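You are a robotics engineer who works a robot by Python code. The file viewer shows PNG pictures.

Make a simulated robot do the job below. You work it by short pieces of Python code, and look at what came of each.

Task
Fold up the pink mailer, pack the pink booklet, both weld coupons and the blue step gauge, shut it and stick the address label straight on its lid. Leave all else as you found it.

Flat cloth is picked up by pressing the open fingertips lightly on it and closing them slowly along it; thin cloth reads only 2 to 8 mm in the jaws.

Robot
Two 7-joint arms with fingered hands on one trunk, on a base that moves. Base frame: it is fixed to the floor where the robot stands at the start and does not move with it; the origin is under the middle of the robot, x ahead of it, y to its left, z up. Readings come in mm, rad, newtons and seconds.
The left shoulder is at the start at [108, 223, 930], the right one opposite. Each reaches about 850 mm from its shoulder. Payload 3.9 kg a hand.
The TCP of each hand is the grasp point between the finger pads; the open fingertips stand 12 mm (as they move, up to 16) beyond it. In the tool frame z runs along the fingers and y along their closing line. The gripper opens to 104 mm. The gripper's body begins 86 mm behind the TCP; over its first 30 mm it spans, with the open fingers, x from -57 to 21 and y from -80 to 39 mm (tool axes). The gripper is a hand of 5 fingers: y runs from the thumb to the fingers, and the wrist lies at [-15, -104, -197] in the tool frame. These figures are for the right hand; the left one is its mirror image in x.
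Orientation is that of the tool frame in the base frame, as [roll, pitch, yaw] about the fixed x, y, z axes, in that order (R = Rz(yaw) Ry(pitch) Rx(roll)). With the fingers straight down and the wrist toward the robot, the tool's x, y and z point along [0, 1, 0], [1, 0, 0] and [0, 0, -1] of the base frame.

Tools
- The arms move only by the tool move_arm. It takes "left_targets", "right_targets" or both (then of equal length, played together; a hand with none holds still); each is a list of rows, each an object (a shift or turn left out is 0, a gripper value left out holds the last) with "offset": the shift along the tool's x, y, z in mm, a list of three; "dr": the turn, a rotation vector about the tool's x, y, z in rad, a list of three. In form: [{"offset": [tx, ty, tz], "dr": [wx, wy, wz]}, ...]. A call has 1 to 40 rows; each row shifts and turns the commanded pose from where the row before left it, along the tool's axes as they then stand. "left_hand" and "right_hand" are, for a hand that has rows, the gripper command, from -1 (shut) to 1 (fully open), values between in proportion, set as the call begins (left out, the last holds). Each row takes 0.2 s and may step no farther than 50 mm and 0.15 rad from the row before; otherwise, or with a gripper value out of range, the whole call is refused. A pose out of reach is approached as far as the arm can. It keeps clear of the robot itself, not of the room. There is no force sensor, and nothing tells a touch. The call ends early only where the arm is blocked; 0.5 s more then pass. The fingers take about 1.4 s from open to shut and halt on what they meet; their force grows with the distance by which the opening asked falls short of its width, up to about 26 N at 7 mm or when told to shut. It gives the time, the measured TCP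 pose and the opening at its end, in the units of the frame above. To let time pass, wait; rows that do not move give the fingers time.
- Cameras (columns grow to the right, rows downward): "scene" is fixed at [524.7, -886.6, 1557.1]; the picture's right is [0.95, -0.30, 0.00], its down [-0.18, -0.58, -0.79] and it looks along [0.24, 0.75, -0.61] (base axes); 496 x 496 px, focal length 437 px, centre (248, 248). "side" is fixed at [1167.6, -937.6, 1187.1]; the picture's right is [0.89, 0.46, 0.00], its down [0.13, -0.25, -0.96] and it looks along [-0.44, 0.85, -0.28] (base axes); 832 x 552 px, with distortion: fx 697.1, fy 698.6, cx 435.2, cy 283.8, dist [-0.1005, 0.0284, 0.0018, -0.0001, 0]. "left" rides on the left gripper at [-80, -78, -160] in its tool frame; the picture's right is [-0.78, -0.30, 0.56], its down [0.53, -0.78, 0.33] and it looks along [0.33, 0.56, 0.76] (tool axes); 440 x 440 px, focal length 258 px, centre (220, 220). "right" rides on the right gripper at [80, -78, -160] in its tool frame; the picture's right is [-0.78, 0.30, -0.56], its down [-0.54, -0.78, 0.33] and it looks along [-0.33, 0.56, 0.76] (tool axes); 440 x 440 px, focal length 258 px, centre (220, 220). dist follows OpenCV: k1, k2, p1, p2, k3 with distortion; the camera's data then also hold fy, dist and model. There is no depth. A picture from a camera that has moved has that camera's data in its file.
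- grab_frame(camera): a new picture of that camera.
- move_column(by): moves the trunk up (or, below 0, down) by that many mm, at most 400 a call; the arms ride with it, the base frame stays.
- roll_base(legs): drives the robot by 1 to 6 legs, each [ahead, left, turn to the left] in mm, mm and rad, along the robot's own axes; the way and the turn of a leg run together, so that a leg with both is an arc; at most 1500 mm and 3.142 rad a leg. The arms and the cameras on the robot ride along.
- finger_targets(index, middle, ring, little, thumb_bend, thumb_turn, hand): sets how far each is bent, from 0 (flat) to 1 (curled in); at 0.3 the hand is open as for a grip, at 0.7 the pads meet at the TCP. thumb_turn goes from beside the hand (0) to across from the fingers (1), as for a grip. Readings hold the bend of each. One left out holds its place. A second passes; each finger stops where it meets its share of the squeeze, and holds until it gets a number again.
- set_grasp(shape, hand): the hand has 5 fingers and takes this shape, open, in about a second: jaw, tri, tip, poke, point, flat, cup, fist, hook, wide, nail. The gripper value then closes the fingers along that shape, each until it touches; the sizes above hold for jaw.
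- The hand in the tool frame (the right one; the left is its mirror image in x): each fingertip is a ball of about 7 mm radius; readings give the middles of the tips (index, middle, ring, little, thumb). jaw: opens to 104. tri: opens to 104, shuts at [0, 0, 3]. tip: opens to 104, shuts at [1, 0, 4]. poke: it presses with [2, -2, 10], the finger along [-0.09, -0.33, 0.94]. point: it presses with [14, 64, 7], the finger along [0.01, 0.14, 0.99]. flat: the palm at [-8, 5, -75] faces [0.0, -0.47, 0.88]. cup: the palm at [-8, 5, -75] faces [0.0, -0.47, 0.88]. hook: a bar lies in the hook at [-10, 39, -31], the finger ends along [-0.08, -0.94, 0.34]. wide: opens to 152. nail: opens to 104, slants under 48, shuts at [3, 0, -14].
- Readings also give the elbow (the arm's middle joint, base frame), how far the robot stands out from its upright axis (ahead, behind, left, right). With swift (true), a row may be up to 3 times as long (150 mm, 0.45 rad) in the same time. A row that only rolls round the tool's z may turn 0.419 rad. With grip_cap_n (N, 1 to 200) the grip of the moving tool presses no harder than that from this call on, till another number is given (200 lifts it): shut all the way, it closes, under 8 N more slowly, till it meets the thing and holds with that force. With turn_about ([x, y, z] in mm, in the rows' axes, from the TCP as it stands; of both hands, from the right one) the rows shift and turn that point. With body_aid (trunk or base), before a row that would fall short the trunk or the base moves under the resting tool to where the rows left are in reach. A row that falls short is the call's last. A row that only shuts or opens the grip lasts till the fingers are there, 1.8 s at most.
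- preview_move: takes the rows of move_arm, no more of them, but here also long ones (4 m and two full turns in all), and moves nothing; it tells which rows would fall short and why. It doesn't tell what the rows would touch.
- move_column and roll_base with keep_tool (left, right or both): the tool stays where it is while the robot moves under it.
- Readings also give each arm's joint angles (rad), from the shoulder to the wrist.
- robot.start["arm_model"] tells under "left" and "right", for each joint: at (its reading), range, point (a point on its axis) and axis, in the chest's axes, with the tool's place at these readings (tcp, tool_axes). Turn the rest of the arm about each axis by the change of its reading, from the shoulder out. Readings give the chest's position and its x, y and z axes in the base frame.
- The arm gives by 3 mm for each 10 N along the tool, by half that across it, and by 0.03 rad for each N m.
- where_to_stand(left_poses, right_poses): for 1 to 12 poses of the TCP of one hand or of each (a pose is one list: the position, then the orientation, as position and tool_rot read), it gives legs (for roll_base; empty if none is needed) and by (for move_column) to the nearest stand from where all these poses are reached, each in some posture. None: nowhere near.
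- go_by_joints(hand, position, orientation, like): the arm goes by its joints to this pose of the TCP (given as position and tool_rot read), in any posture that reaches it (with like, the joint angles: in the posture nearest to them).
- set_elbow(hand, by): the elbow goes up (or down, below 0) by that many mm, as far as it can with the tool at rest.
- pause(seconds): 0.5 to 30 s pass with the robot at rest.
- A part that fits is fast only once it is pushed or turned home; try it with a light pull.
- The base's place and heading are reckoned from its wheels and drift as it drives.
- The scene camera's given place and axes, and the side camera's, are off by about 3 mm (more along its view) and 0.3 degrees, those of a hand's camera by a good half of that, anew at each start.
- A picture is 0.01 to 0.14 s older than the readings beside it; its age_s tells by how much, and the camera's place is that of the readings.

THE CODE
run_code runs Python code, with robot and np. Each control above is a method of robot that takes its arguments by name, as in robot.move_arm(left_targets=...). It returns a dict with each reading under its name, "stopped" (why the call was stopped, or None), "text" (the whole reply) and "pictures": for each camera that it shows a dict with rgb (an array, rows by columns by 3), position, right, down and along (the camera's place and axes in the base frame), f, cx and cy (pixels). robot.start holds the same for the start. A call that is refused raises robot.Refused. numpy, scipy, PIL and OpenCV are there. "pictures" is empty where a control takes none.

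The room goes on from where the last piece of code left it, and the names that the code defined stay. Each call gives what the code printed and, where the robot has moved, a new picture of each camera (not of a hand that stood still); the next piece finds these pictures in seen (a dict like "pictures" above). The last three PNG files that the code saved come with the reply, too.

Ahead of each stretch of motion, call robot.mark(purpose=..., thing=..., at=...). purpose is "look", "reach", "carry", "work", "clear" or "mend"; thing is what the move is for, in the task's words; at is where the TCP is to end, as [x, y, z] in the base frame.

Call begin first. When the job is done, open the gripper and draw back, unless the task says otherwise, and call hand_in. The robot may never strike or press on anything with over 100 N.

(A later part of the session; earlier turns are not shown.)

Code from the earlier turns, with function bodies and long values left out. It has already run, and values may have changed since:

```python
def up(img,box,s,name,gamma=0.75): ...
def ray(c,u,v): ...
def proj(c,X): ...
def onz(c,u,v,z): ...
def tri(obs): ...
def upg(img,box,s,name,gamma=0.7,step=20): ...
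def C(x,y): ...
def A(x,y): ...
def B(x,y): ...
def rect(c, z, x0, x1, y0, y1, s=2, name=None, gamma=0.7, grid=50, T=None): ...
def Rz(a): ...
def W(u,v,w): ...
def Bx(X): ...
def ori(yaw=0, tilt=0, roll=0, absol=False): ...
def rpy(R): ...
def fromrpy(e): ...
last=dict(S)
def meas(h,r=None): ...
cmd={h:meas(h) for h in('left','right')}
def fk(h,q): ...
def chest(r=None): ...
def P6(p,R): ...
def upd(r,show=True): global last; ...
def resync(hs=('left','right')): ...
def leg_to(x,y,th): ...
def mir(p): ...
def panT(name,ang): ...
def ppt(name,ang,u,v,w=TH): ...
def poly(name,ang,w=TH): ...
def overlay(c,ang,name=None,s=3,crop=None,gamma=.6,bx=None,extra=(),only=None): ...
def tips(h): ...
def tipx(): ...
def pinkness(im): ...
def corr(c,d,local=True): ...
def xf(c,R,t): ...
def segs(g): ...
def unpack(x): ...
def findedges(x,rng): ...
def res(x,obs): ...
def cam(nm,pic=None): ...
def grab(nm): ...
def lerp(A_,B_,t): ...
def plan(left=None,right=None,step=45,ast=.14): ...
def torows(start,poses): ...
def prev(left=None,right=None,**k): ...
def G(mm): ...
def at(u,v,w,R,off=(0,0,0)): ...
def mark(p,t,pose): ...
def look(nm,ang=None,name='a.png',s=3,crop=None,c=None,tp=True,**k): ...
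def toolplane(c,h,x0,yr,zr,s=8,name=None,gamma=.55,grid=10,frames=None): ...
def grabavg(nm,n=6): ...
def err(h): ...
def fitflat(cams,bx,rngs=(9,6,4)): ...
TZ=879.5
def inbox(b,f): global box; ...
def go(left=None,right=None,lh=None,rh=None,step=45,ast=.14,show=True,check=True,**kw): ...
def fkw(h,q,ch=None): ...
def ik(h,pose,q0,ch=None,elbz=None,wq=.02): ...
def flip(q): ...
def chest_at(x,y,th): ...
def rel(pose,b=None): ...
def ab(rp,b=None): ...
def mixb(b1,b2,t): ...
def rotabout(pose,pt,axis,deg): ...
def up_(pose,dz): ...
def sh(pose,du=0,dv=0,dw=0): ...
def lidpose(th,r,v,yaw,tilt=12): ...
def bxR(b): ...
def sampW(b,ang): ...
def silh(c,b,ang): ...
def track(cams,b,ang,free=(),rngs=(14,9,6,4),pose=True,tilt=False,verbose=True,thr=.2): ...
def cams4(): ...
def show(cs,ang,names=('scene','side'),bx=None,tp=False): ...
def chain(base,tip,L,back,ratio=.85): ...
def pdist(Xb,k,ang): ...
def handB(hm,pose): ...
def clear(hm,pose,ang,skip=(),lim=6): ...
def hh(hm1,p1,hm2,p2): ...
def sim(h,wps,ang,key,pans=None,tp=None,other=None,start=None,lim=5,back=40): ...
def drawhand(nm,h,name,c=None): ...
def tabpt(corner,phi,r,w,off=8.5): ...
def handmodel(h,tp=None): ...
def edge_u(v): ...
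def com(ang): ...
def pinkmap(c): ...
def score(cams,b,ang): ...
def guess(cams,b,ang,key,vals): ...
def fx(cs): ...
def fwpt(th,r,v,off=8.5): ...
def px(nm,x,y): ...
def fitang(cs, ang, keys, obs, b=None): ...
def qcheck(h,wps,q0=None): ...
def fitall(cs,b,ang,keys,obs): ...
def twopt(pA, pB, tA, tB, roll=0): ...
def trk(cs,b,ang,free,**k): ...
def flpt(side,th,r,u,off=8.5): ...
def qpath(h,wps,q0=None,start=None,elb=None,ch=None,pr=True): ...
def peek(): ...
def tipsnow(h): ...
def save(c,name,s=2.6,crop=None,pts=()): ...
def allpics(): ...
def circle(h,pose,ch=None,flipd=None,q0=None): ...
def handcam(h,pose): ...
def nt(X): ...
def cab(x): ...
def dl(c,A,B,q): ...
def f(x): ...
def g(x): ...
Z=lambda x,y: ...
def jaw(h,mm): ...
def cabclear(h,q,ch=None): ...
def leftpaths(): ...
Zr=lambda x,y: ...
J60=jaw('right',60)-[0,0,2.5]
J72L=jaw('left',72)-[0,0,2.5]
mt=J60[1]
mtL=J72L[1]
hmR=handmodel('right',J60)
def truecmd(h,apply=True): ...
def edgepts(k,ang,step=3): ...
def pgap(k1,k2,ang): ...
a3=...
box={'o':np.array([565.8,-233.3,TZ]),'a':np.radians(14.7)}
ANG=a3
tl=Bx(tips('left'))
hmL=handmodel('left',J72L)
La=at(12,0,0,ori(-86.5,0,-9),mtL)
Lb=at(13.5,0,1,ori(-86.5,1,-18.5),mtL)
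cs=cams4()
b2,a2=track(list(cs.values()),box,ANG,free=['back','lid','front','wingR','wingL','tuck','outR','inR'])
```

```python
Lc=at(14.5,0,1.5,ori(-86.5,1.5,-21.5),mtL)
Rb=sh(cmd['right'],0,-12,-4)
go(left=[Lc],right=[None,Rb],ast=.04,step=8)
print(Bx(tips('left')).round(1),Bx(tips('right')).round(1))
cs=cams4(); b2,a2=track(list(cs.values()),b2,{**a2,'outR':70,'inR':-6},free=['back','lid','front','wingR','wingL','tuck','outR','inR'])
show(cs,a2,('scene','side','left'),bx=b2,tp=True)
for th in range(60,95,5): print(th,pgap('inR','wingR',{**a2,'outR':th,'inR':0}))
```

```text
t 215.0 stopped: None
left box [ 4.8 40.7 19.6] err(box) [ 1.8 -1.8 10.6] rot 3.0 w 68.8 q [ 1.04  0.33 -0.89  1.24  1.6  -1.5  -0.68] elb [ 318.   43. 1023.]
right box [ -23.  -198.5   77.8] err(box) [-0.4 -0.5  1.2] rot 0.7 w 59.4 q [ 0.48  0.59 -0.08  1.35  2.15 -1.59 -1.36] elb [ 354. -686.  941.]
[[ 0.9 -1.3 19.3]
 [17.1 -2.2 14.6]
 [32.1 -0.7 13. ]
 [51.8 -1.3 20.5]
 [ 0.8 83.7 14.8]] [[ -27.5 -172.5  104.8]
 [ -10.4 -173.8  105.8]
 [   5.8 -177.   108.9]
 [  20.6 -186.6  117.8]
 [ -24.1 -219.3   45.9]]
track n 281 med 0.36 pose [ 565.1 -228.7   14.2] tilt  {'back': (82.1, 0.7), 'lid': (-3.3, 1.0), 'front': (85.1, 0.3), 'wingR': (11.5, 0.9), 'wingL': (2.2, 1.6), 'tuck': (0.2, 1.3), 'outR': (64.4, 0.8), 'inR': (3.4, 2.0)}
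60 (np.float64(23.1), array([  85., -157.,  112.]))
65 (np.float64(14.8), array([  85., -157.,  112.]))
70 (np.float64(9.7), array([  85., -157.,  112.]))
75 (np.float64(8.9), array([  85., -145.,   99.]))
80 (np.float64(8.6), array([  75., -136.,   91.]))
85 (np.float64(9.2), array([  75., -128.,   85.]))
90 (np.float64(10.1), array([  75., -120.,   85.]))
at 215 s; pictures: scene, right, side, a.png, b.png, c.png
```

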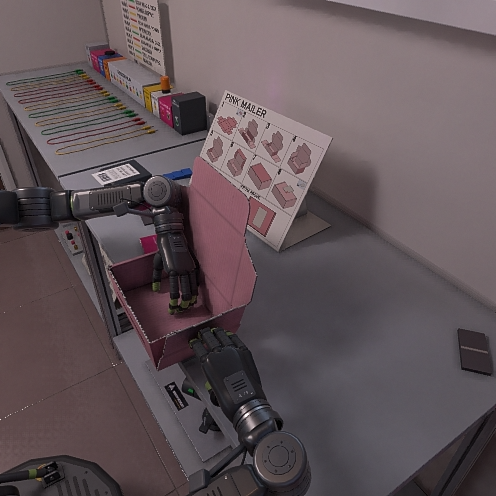

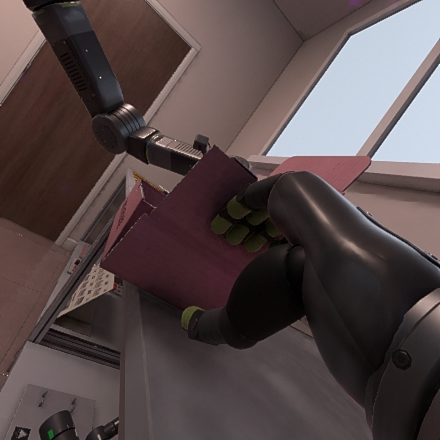

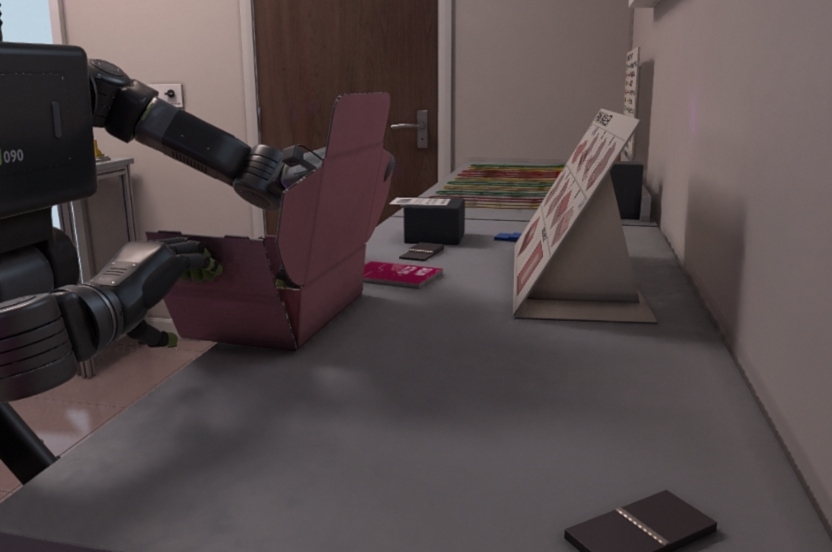

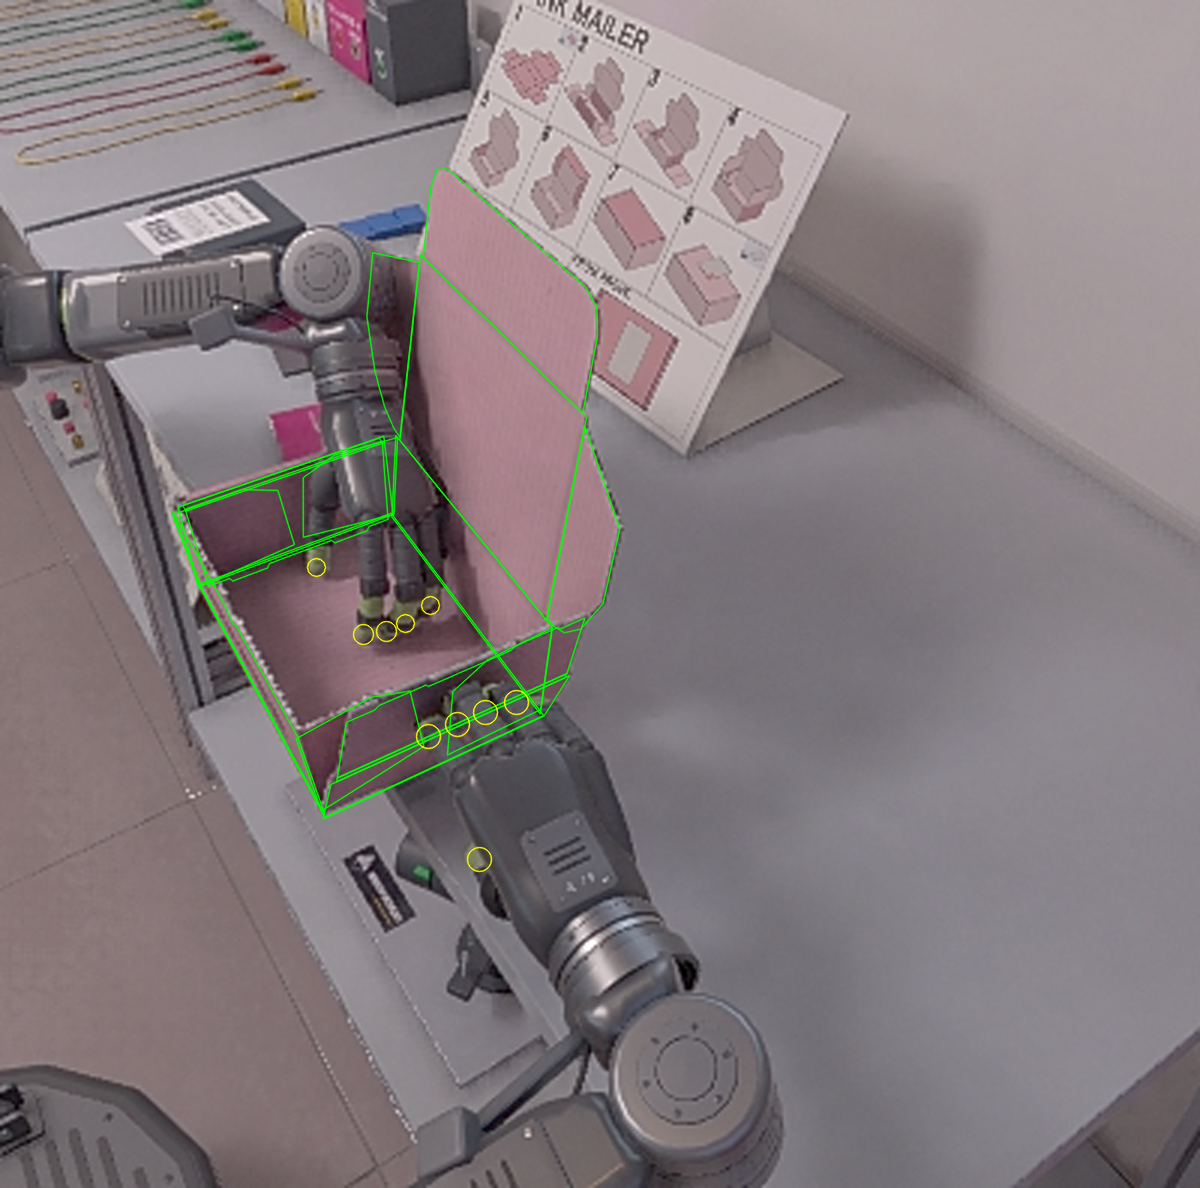

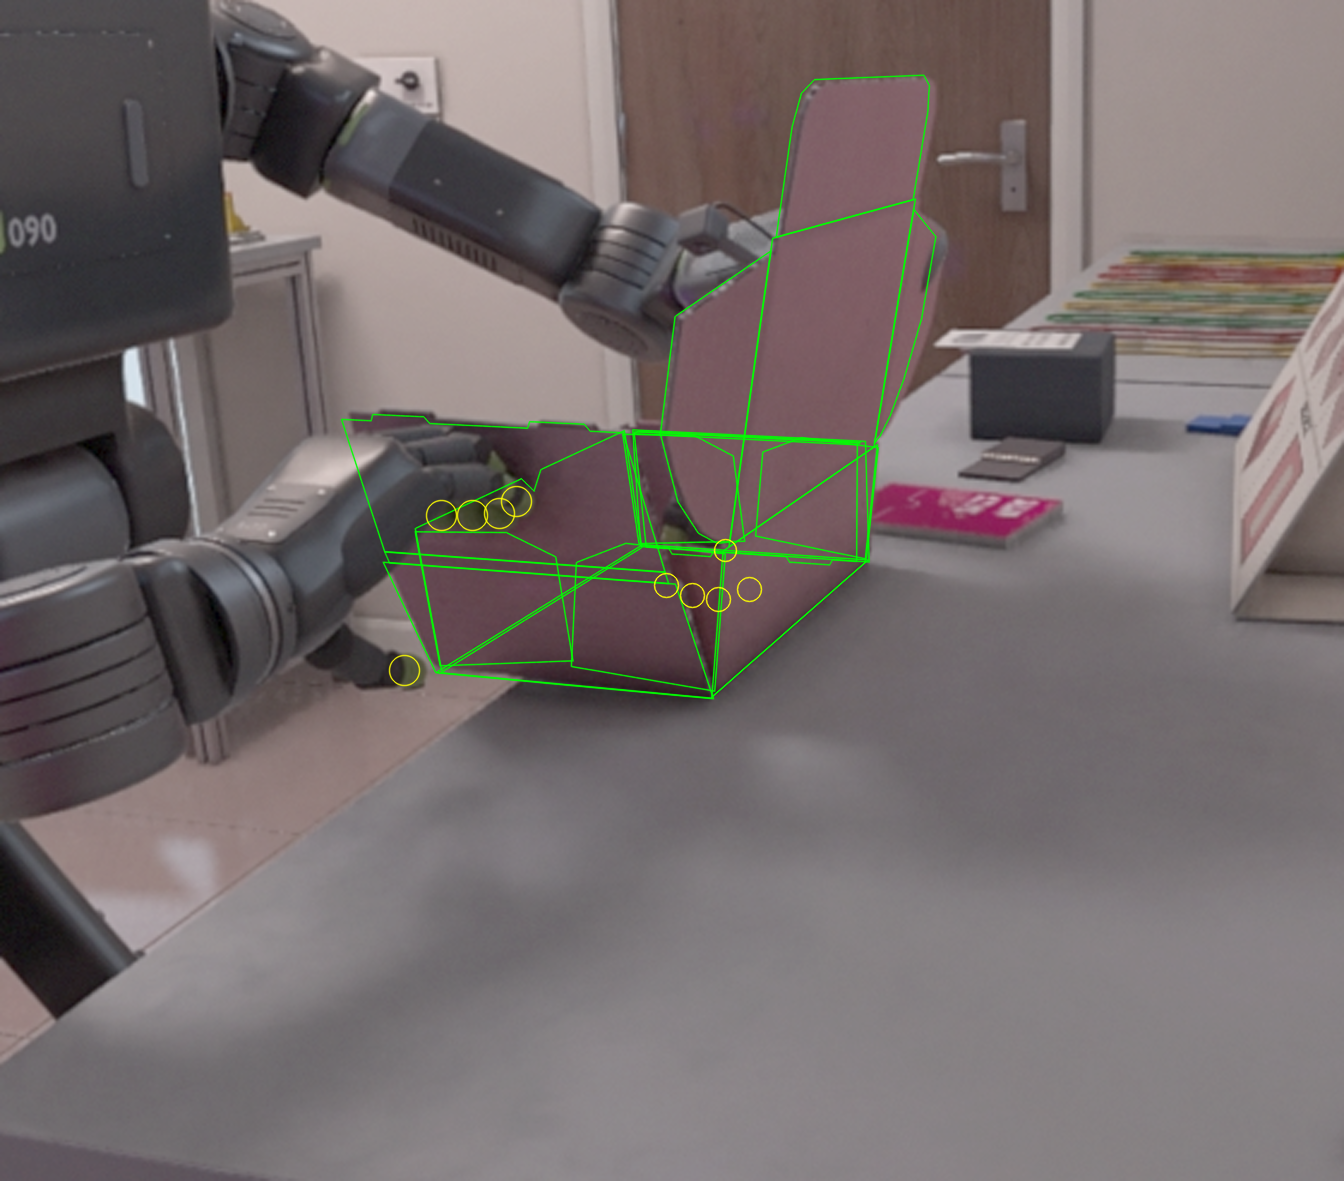

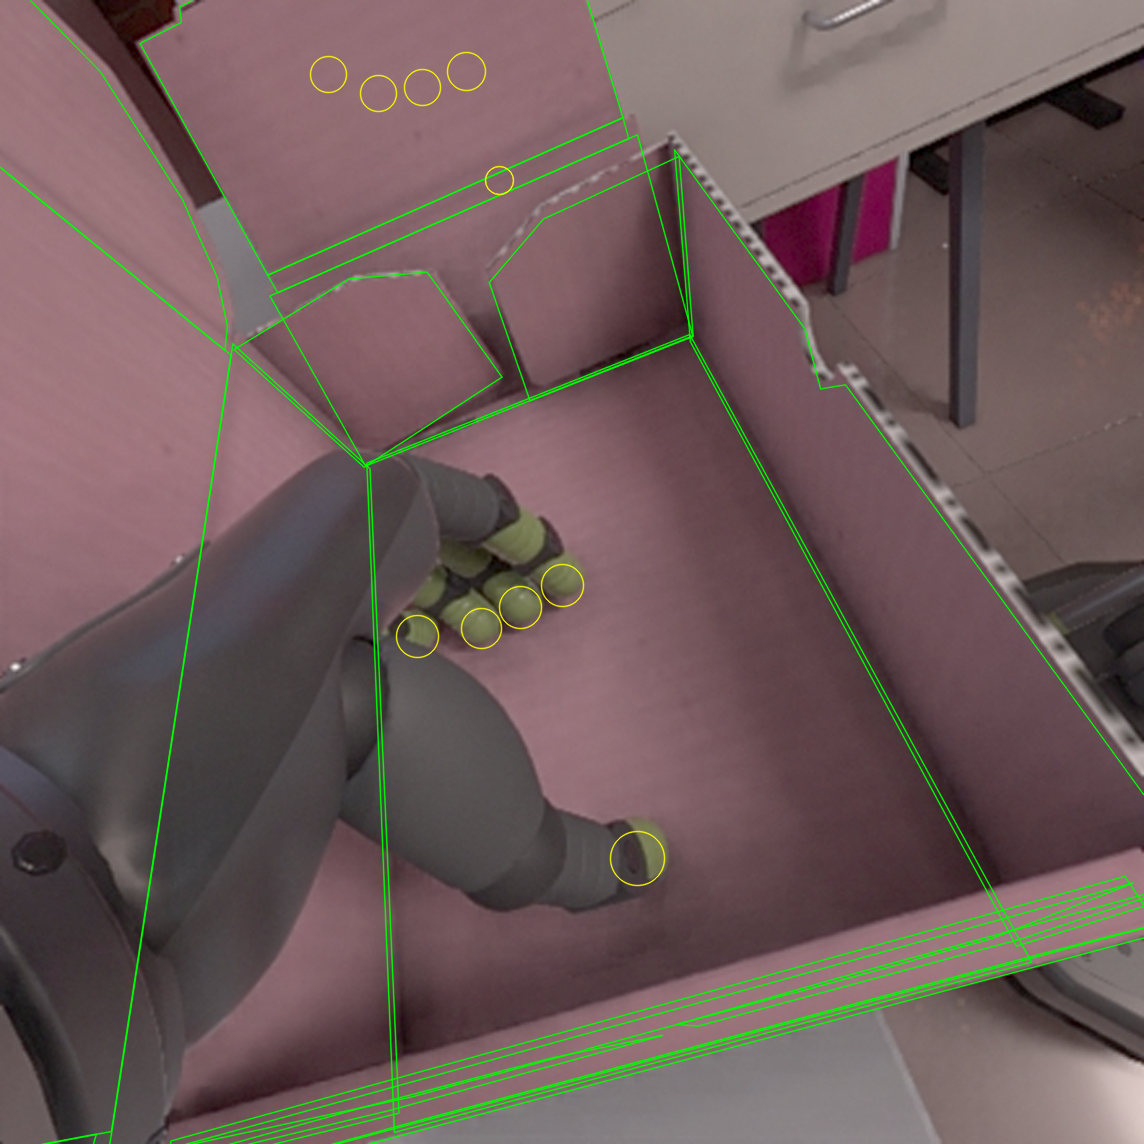

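```python
oldbox=box
box={'o':np.array([565.0,-229.5,TZ]),'a':np.radians(14.2)}; ANG=a2
print(Bx(tips('left')).round(1))
f1=at(*flpt('R',76,112,-6,9),ori(88,53),mt); f2=at(*flpt('R',85,113,-3,9),ori(90,53),mt); m1=at(-1,-125,114,ori(90,53),mt)
La=at(14,-4,0,ori(-86,0,-10),mtL); Lh=at(12.5,-4,-1,ori(-86,-1,0),mtL)
mark('work','pink mailer',m1)
go(left=[None,None,La,Lh],right=[f1,f2,m1],step=[12,12,12,12],ast=.09)
print(Bx(tips('left')).round(1),Bx(tips('right')).round(1))
cs=cams4(); b2,a2=track(list(cs.values()),box,{**ANG,'outR':87,'inR':5,'back':85,'lid':1},free=['back','lid','front','wingR','wingL','tuck','outR','inR'])
show(cs,a2,('scene','side','left'),bx=b2,tp=True)
```

```text
[[ 0.7 -5.2 19.3]
 [16.9 -6.  14.6]
 [32.  -4.3 13. ]
 [51.7 -4.7 20.5]
 [-0.1 79.8 14.8]]
t 218.1 stopped: None
left box [ 0.4 36.3 15.1] err(box) [ 1.9 -1.7 10.4] rot 1.5 w 69.9 q [ 0.99  0.45 -0.96  1.59  1.36 -1.31 -0.6 ] elb [ 290.   76. 1016.]
right box [ -11.4 -152.8   89.1] err(box) [ 0.6 -1.2  1.4] rot 0.5 w 60.0 q [ 0.55  0.51 -0.15  1.37  2.11 -1.55 -1.31] elb [ 373. -658.  941.]
[[-2.6 -6.4 11.5]
 [14.7 -6.2 11.9]
 [29.9 -6.  16.2]
 [45.6 -5.5 29. ]
 [-2.2 79.4 11.9]] [[ -17.3 -127.1  116.2]
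 [  -0.7 -126.6  117.7]
 [  16.2 -129.7  120.1]
 [  31.6 -138.4  128.9]
 [ -11.4 -173.6   57.1]]
track n 370 med 0.33 pose [ 564.6 -227.3   14.1] tilt  {'back': (83.4, 0.5), 'lid': (-0.2, 0.8), 'front': (85.4, 0.2), 'wingR': (11.3, 0.8), 'wingL': (-0.5, 1.0), 'tuck': (0.2, 1.0), 'outR': (83.0, 0.9), 'inR': (12.9, 1.6)}
at 218 s; pictures: scene, right, left, side, a.png, b.png, c.png
```

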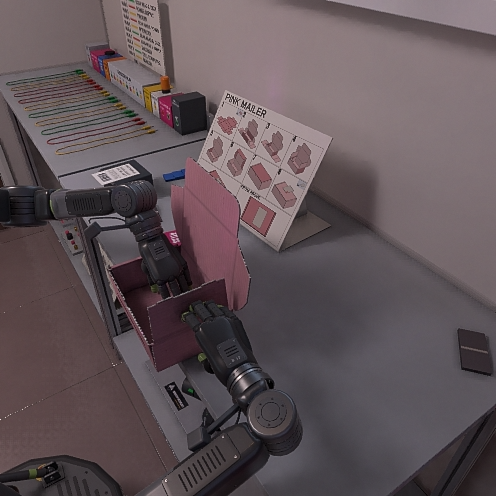

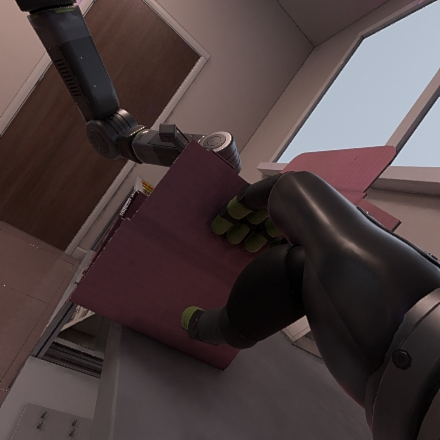

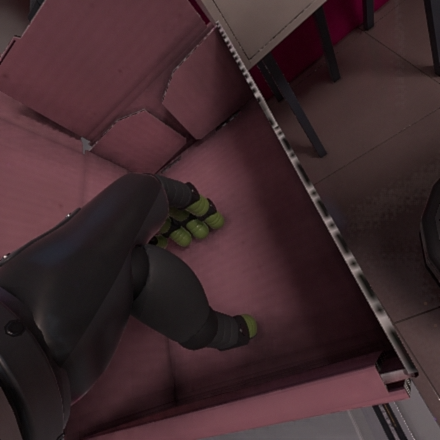

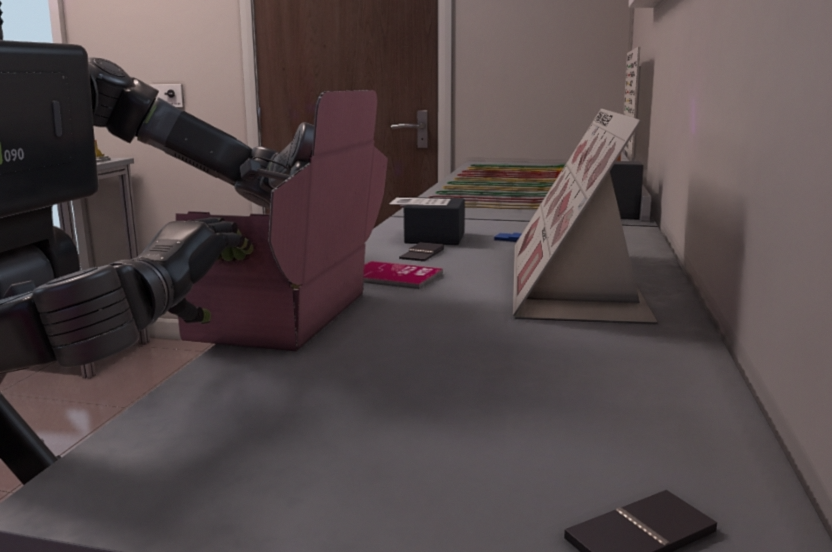

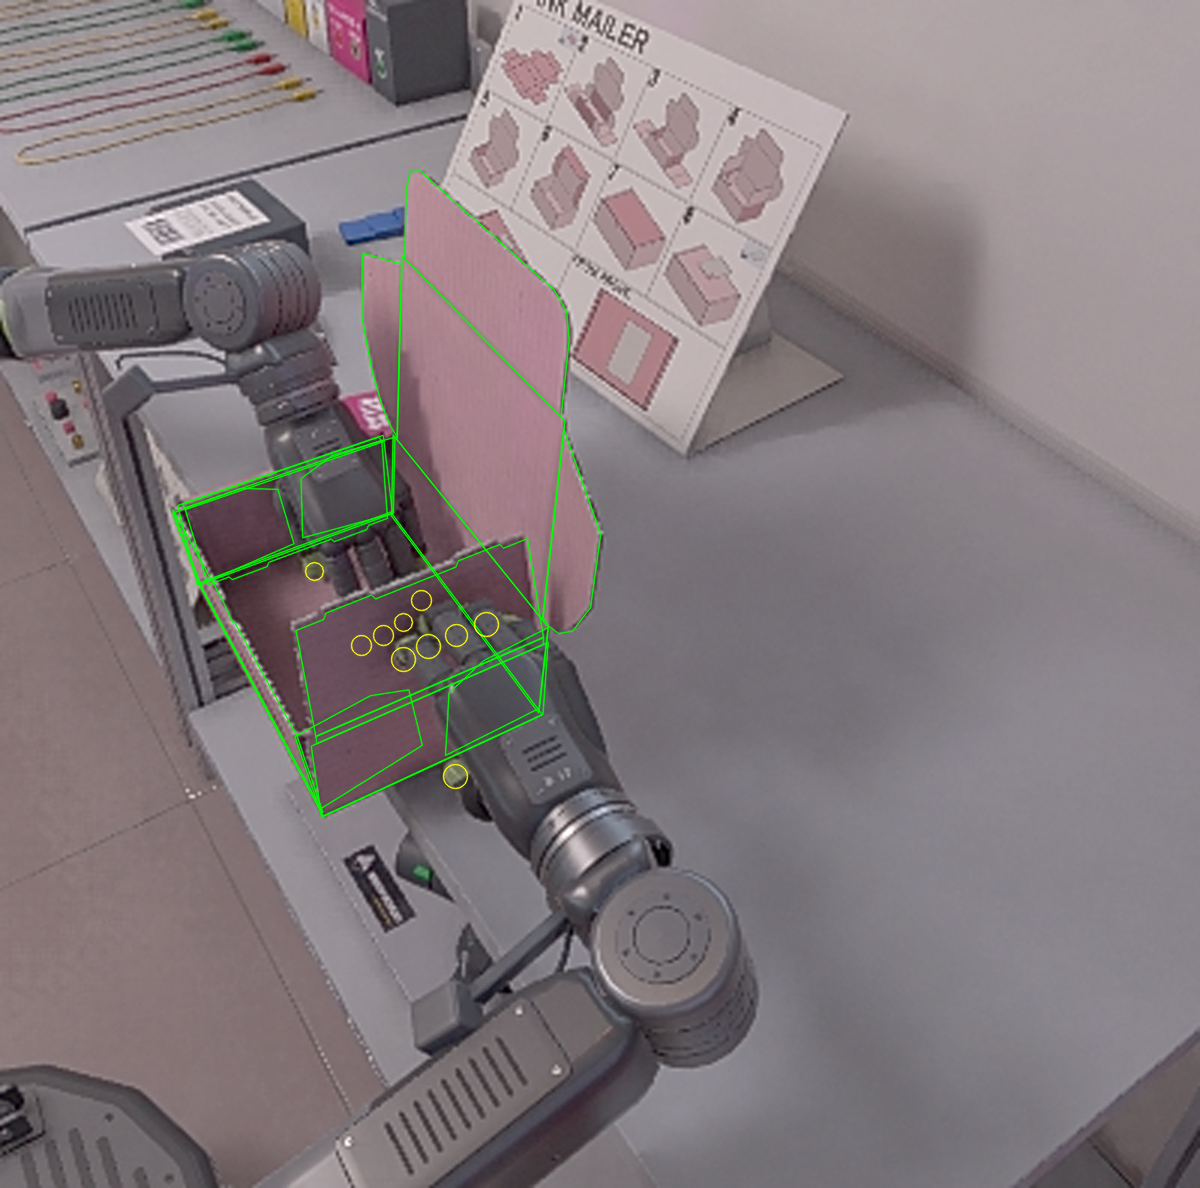

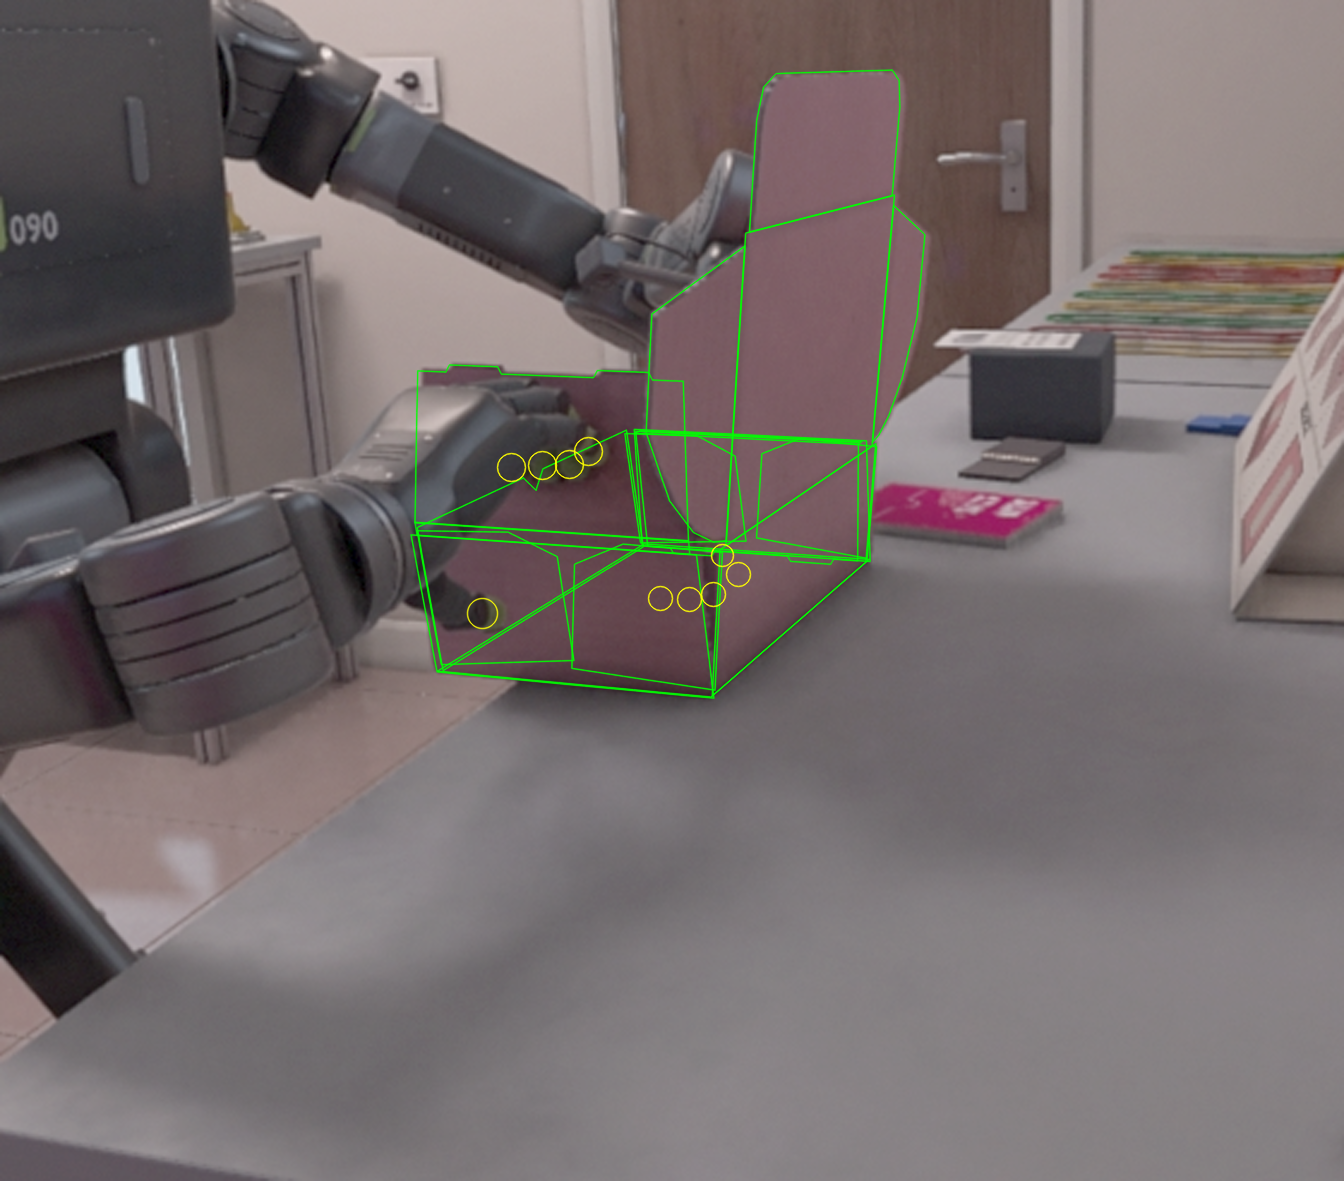

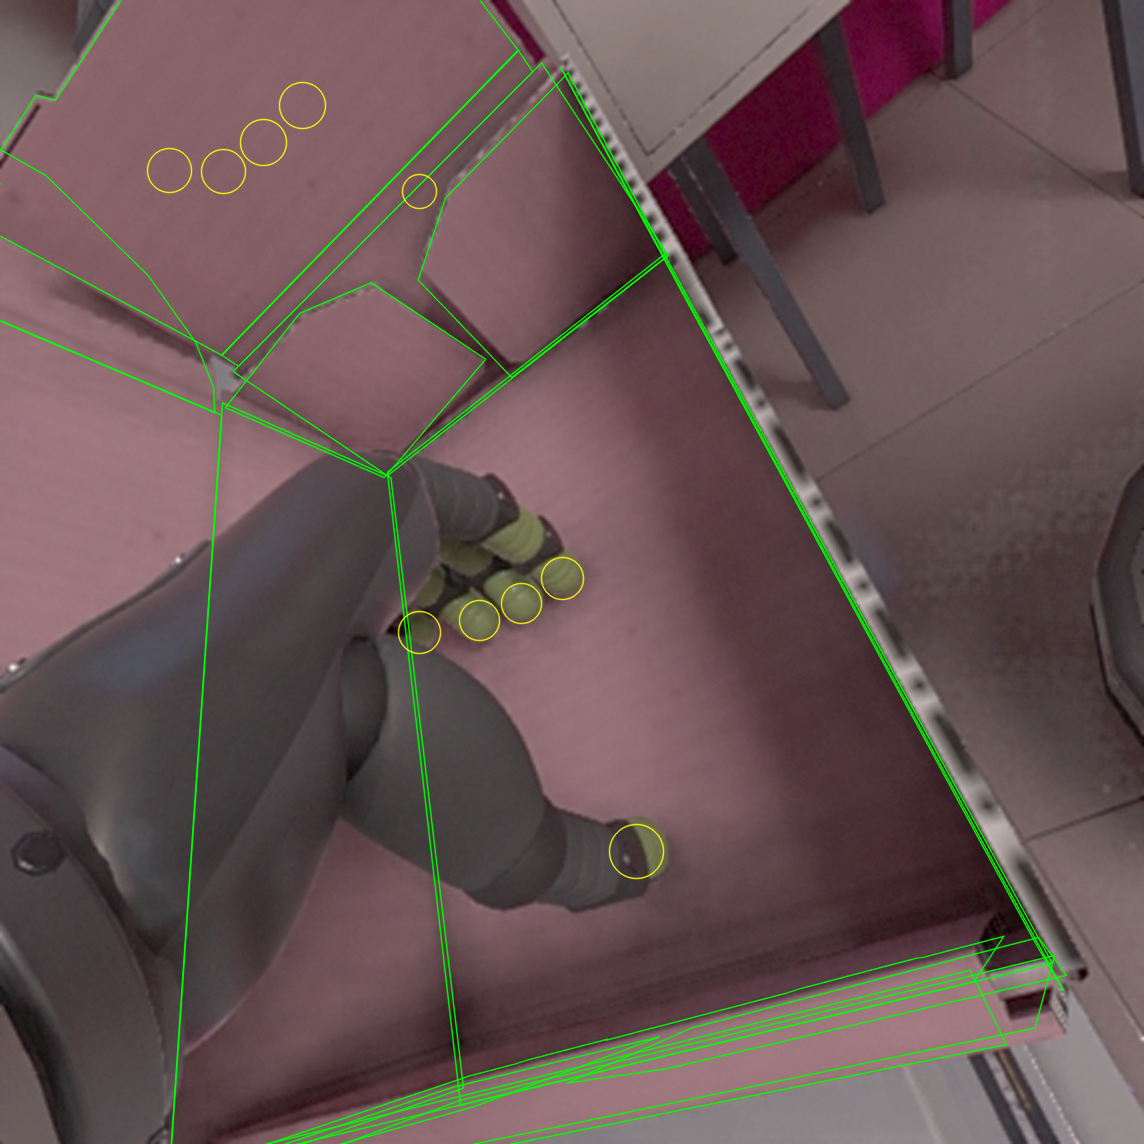

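```python
box={'o':np.array([564.6,-227.6,TZ]),'a':np.radians(14.1)}; ANG=a2
hmL=handmodel('left'); pL=meas('left')
for s_ in range(40,181,15):
    a_={**ANG,'outR':89,'rimR':s_/2,'inR':s_/2}
    print(s_,(pdist(handB(hmL,pL),'inR',a_)-hmL[1]).min().round(1),ppt('inR',a_,40,-284.5,1).round(0),end=' | ')
roll=[at(-10,-130,w,ori(90,t),J60[4]) for w,t in[(57,53),(51,33),(37,16)]]
print()
for w in roll: print(hh(hmR,w,hmL,pL),Bx(J60@w[1].T+w[0])[[1,4]].round(0).tolist(),clear(hmR,w,{**ANG,'outR':89},skip=('inR','rimR')))
qpath('right',roll)
```

```text
40 80.5 [ 40. -70. 147.] | 55 60.5 [ 40. -54. 131.] | 70 43.2 [ 40. -44. 113.] | 85 26.7 [ 40. -38.  92.] | 100 13.2 [ 40. -38.  71.] | 115 12.8 [ 40. -43.  50.] | 130 24.4 [ 40. -54.  32.] | 145 40.3 [ 40. -68.  16.] | 160 59.3 [ 40. -86.   6.] | 175 77.8 [  40. -107.   -0.] | 
(70, 'middle3', 'middle1') [[1.0, -84.0, 116.0], [-10.0, -130.0, 57.0]] {'outR': (-1.5, 'thumb3')}
(41, 'middle3', 'middle1') [[1.0, -66.0, 91.0], [-10.0, -130.0, 51.0]] {'outR': (-1.4, 'thumb3')}
(16, 'middle2', 'middle1') [[1.0, -57.0, 56.0], [-10.0, -130.0, 37.0]] {'outR': (-1.1, 'thumb3')}
0 [ 0.55  0.45 -0.2   1.43  2.05 -1.46 -1.27] elb [ 371. -641.  932.] j6 0.54 e0
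1 [ 0.62  0.41 -0.22  1.55  1.69 -1.56 -1.06] elb [ 388. -625.  940.] j6 0.45 e0
2 [ 0.68  0.34 -0.26  1.61  1.39 -1.69 -0.94] elb [ 400. -598.  943.] j6 0.31 e0
at 218 s; pictures: none, as the robot has not moved
```

```python
mark('work','pink mailer',roll[-1])
go(right=roll,step=15,ast=.11)
cs=cams4(); b2,a2=track(list(cs.values()),box,{**ANG,'outR':89,'rimR':60,'inR':58},free=['back','lid','front','wingR'])
print(Bx(tips('left')).round(1),Bx(tips('right')).round(1))
show(cs,a2,('scene','side','left'),bx=b2,tp=True)
```

```text
t 220.6 stopped: None
left box [ 0.  34.9 15.1] err(box) [ 1.6 -1.1 10.4] rot 1.5 w 71.2 q [ 0.99  0.45 -0.96  1.59  1.36 -1.31 -0.6 ] elb [ 291.   74. 1019.]
right box [ -8.6 -94.3  51.5] err(box) [1.4 0.2 0.3] rot 0.6 w 60.3 q [ 0.77  0.55 -0.53  1.61  1.61 -1.46 -0.93] elb [ 415. -653.  980.]
track n 382 med 0.44 pose [ 565.1 -227.1   14.1] tilt  {'back': (83.7, 0.5), 'lid': (0.1, 0.8), 'front': (85.6, 0.2), 'wingR': (11.9, 0.9)}
[[-3.  -7.7 11.5]
 [13.7 -8.3 11.2]
 [29.5 -7.4 16.2]
 [45.2 -6.9 29. ]
 [-3.2 79.2 11.6]] [[ -14.6  -57.6   57.8]
 [   1.3  -56.4   58.4]
 [  18.9  -57.3   62.5]
 [  34.3  -59.    74.8]
 [  -8.6 -130.2   38.4]]
at 221 s; pictures: scene, right, side, a.png, b.png, c.png
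```

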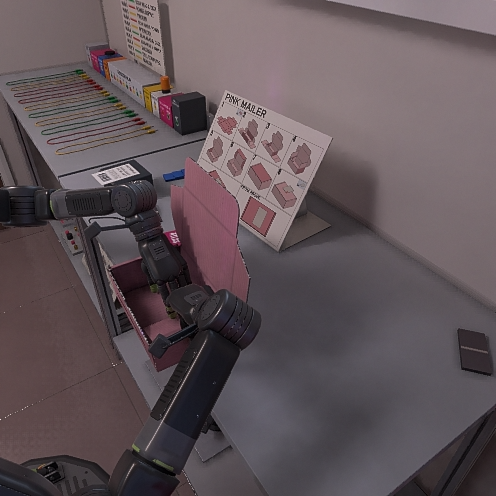

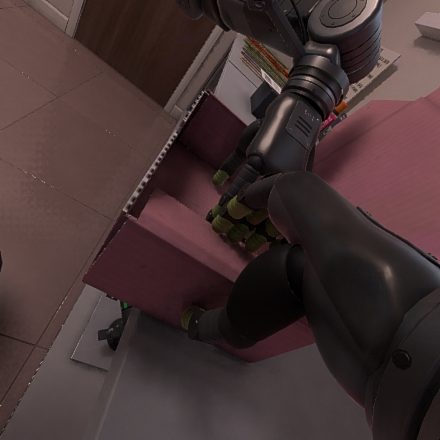

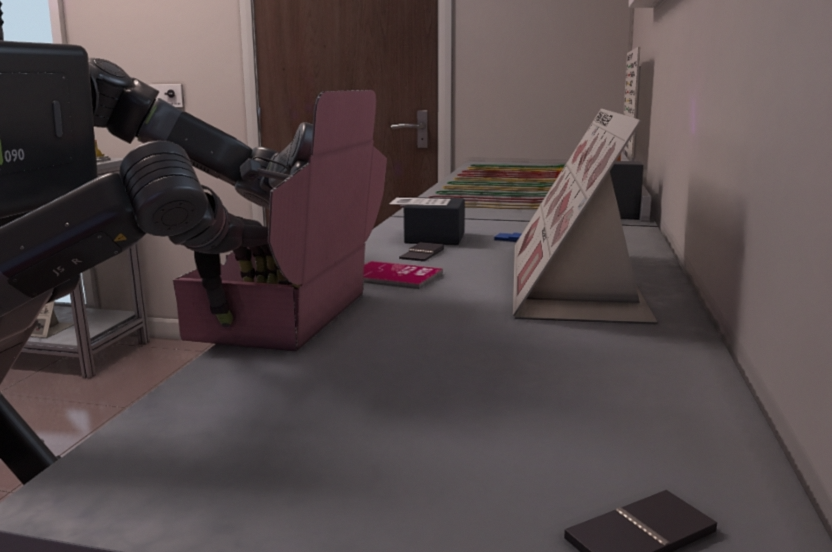

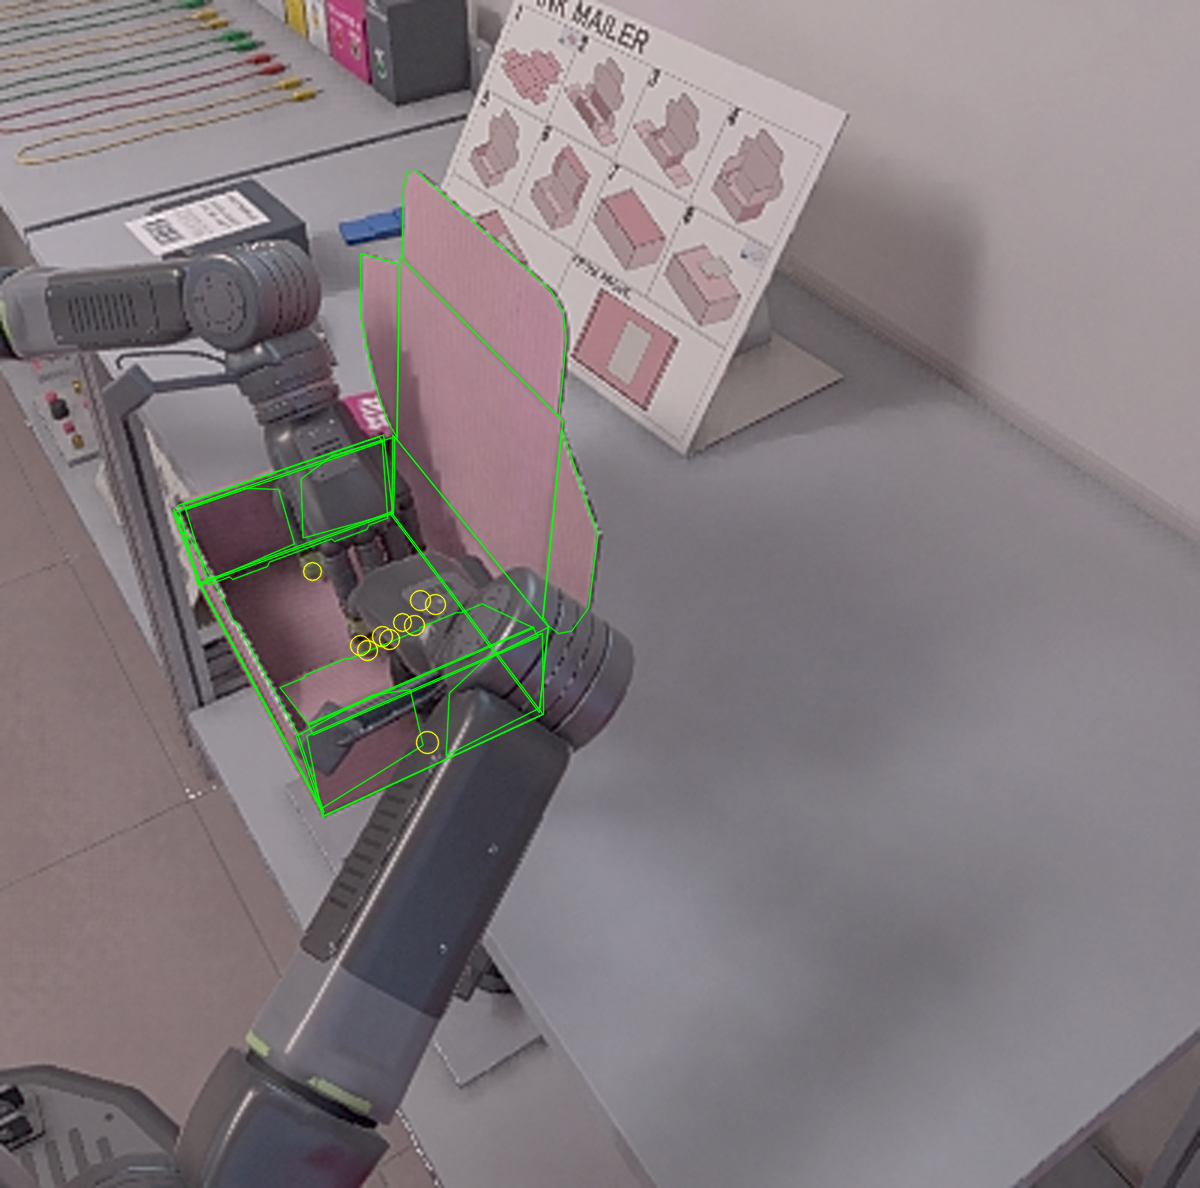

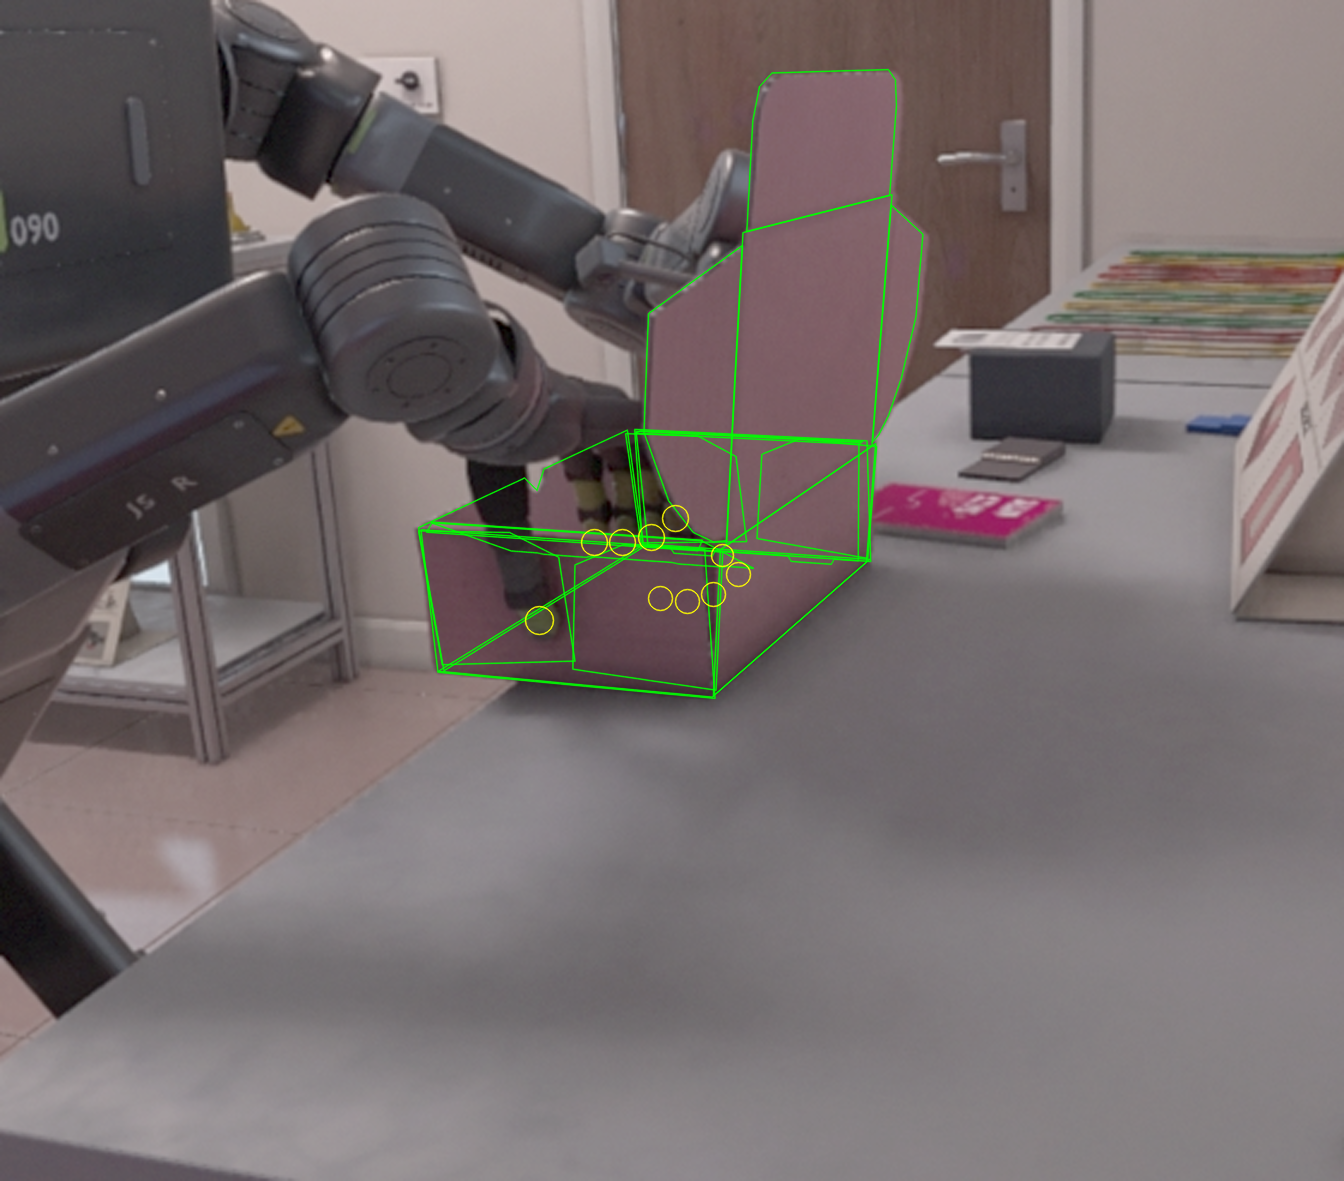

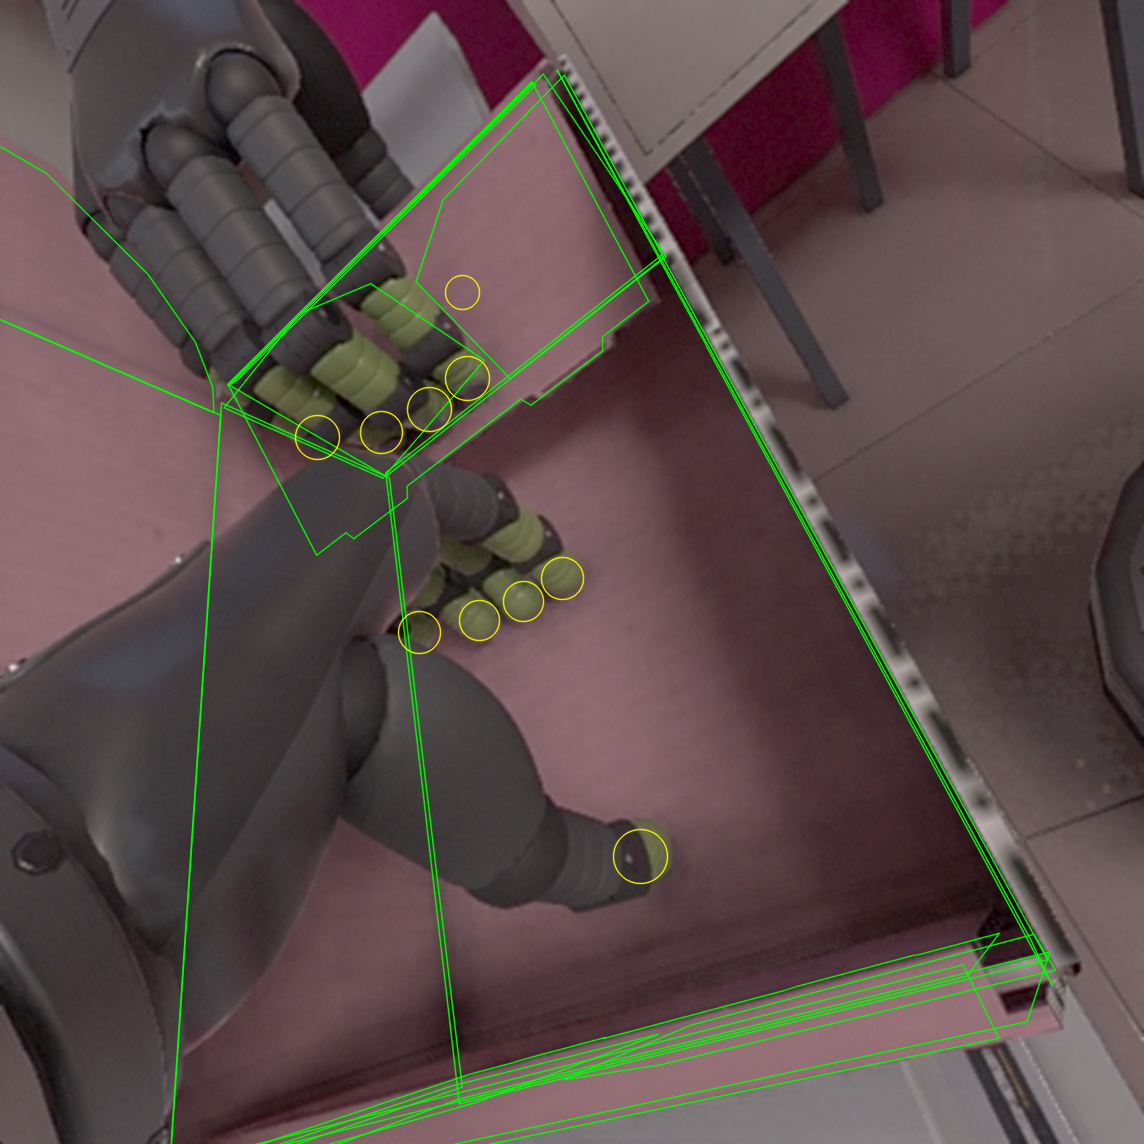

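```python
pa=at(-10,-103,42,ori(90,11)); pb=at(-10,-111,32,ori(90,6))
qpath('right',[pa,pb])
hmS=handmodel('right',jaw('right',24)-[0,0,2.5]); print(clear(hmS,pb,{**ANG,'outR':90,'rimR':85,'inR':77},lim=8))
mark('work','pink mailer',pb)
go(right=[pa,pb,pb,pb,pb,pb,pb,pb],rh=-1,step=7)
cs=cams4(); b2,a2=track(list(cs.values()),box,{**ANG,'outR':89,'rimR':85,'inR':80},free=['back','lid','front','wingR'])
print(Bx(tips('left')).round(1),Bx(tips('right')).round(1),last['right_bend'])
show(cs,None,('left','right'),bx=b2,tp=False); overlay(cs['left'],a2,'c.png',6,(80,0,280,200),bx=b2,only=['base','inR','outR'])
```

```text
0 [ 0.78  0.53 -0.54  1.61  1.53 -1.51 -0.91] elb [ 417. -647.  980.] j6 0.49 e0
1 [ 0.79  0.52 -0.54  1.61  1.45 -1.57 -0.89] elb [ 419. -642.  980.] j6 0.44 e0
{'btR': (6.5, 'thumb3'), 'outR': (0.1, 'thumb3'), 'inR': (-2.7, 'middle3')}
t 223.1 stopped: None
left box [ 0.2 34.5 15.3] err(box) [ 1.8 -1.6 10.6] rot 1.6 w 71.3 q [ 0.99  0.45 -0.95  1.59  1.37 -1.31 -0.61] elb [ 291.   74. 1019.]
right box [  -9.1 -112.3   31.8] err(box) [ 0.9 -1.3 -0.2] rot 0.2 w 29.1 q [ 0.82  0.57 -0.61  1.62  1.5  -1.51 -0.88] elb [ 423. -654.  990.]
track n 368 med 0.45 pose [ 564.4 -228.4   14.1] tilt  {'back': (83.6, 0.5), 'lid': (1.0, 0.7), 'front': (86.0, 0.3), 'wingR': (11.8, 0.7)}
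[[-2.9 -8.2 11.9]
 [13.5 -7.3 11.2]
 [29.7 -7.9 16.4]
 [45.4 -7.3 29.1]
 [-2.8 79.2 11.9]] [[ -15.4  -92.4   30.8]
 [   0.2  -92.    31.6]
 [  18.   -86.8   35.8]
 [  34.   -93.2   46.7]
 [  -9.9 -128.7   27.7]] [0.62, 0.61, 0.57, 0.62, 0.6, 1.0]
at 223 s; pictures: scene, right, side, a.png, b.png, c.png
```

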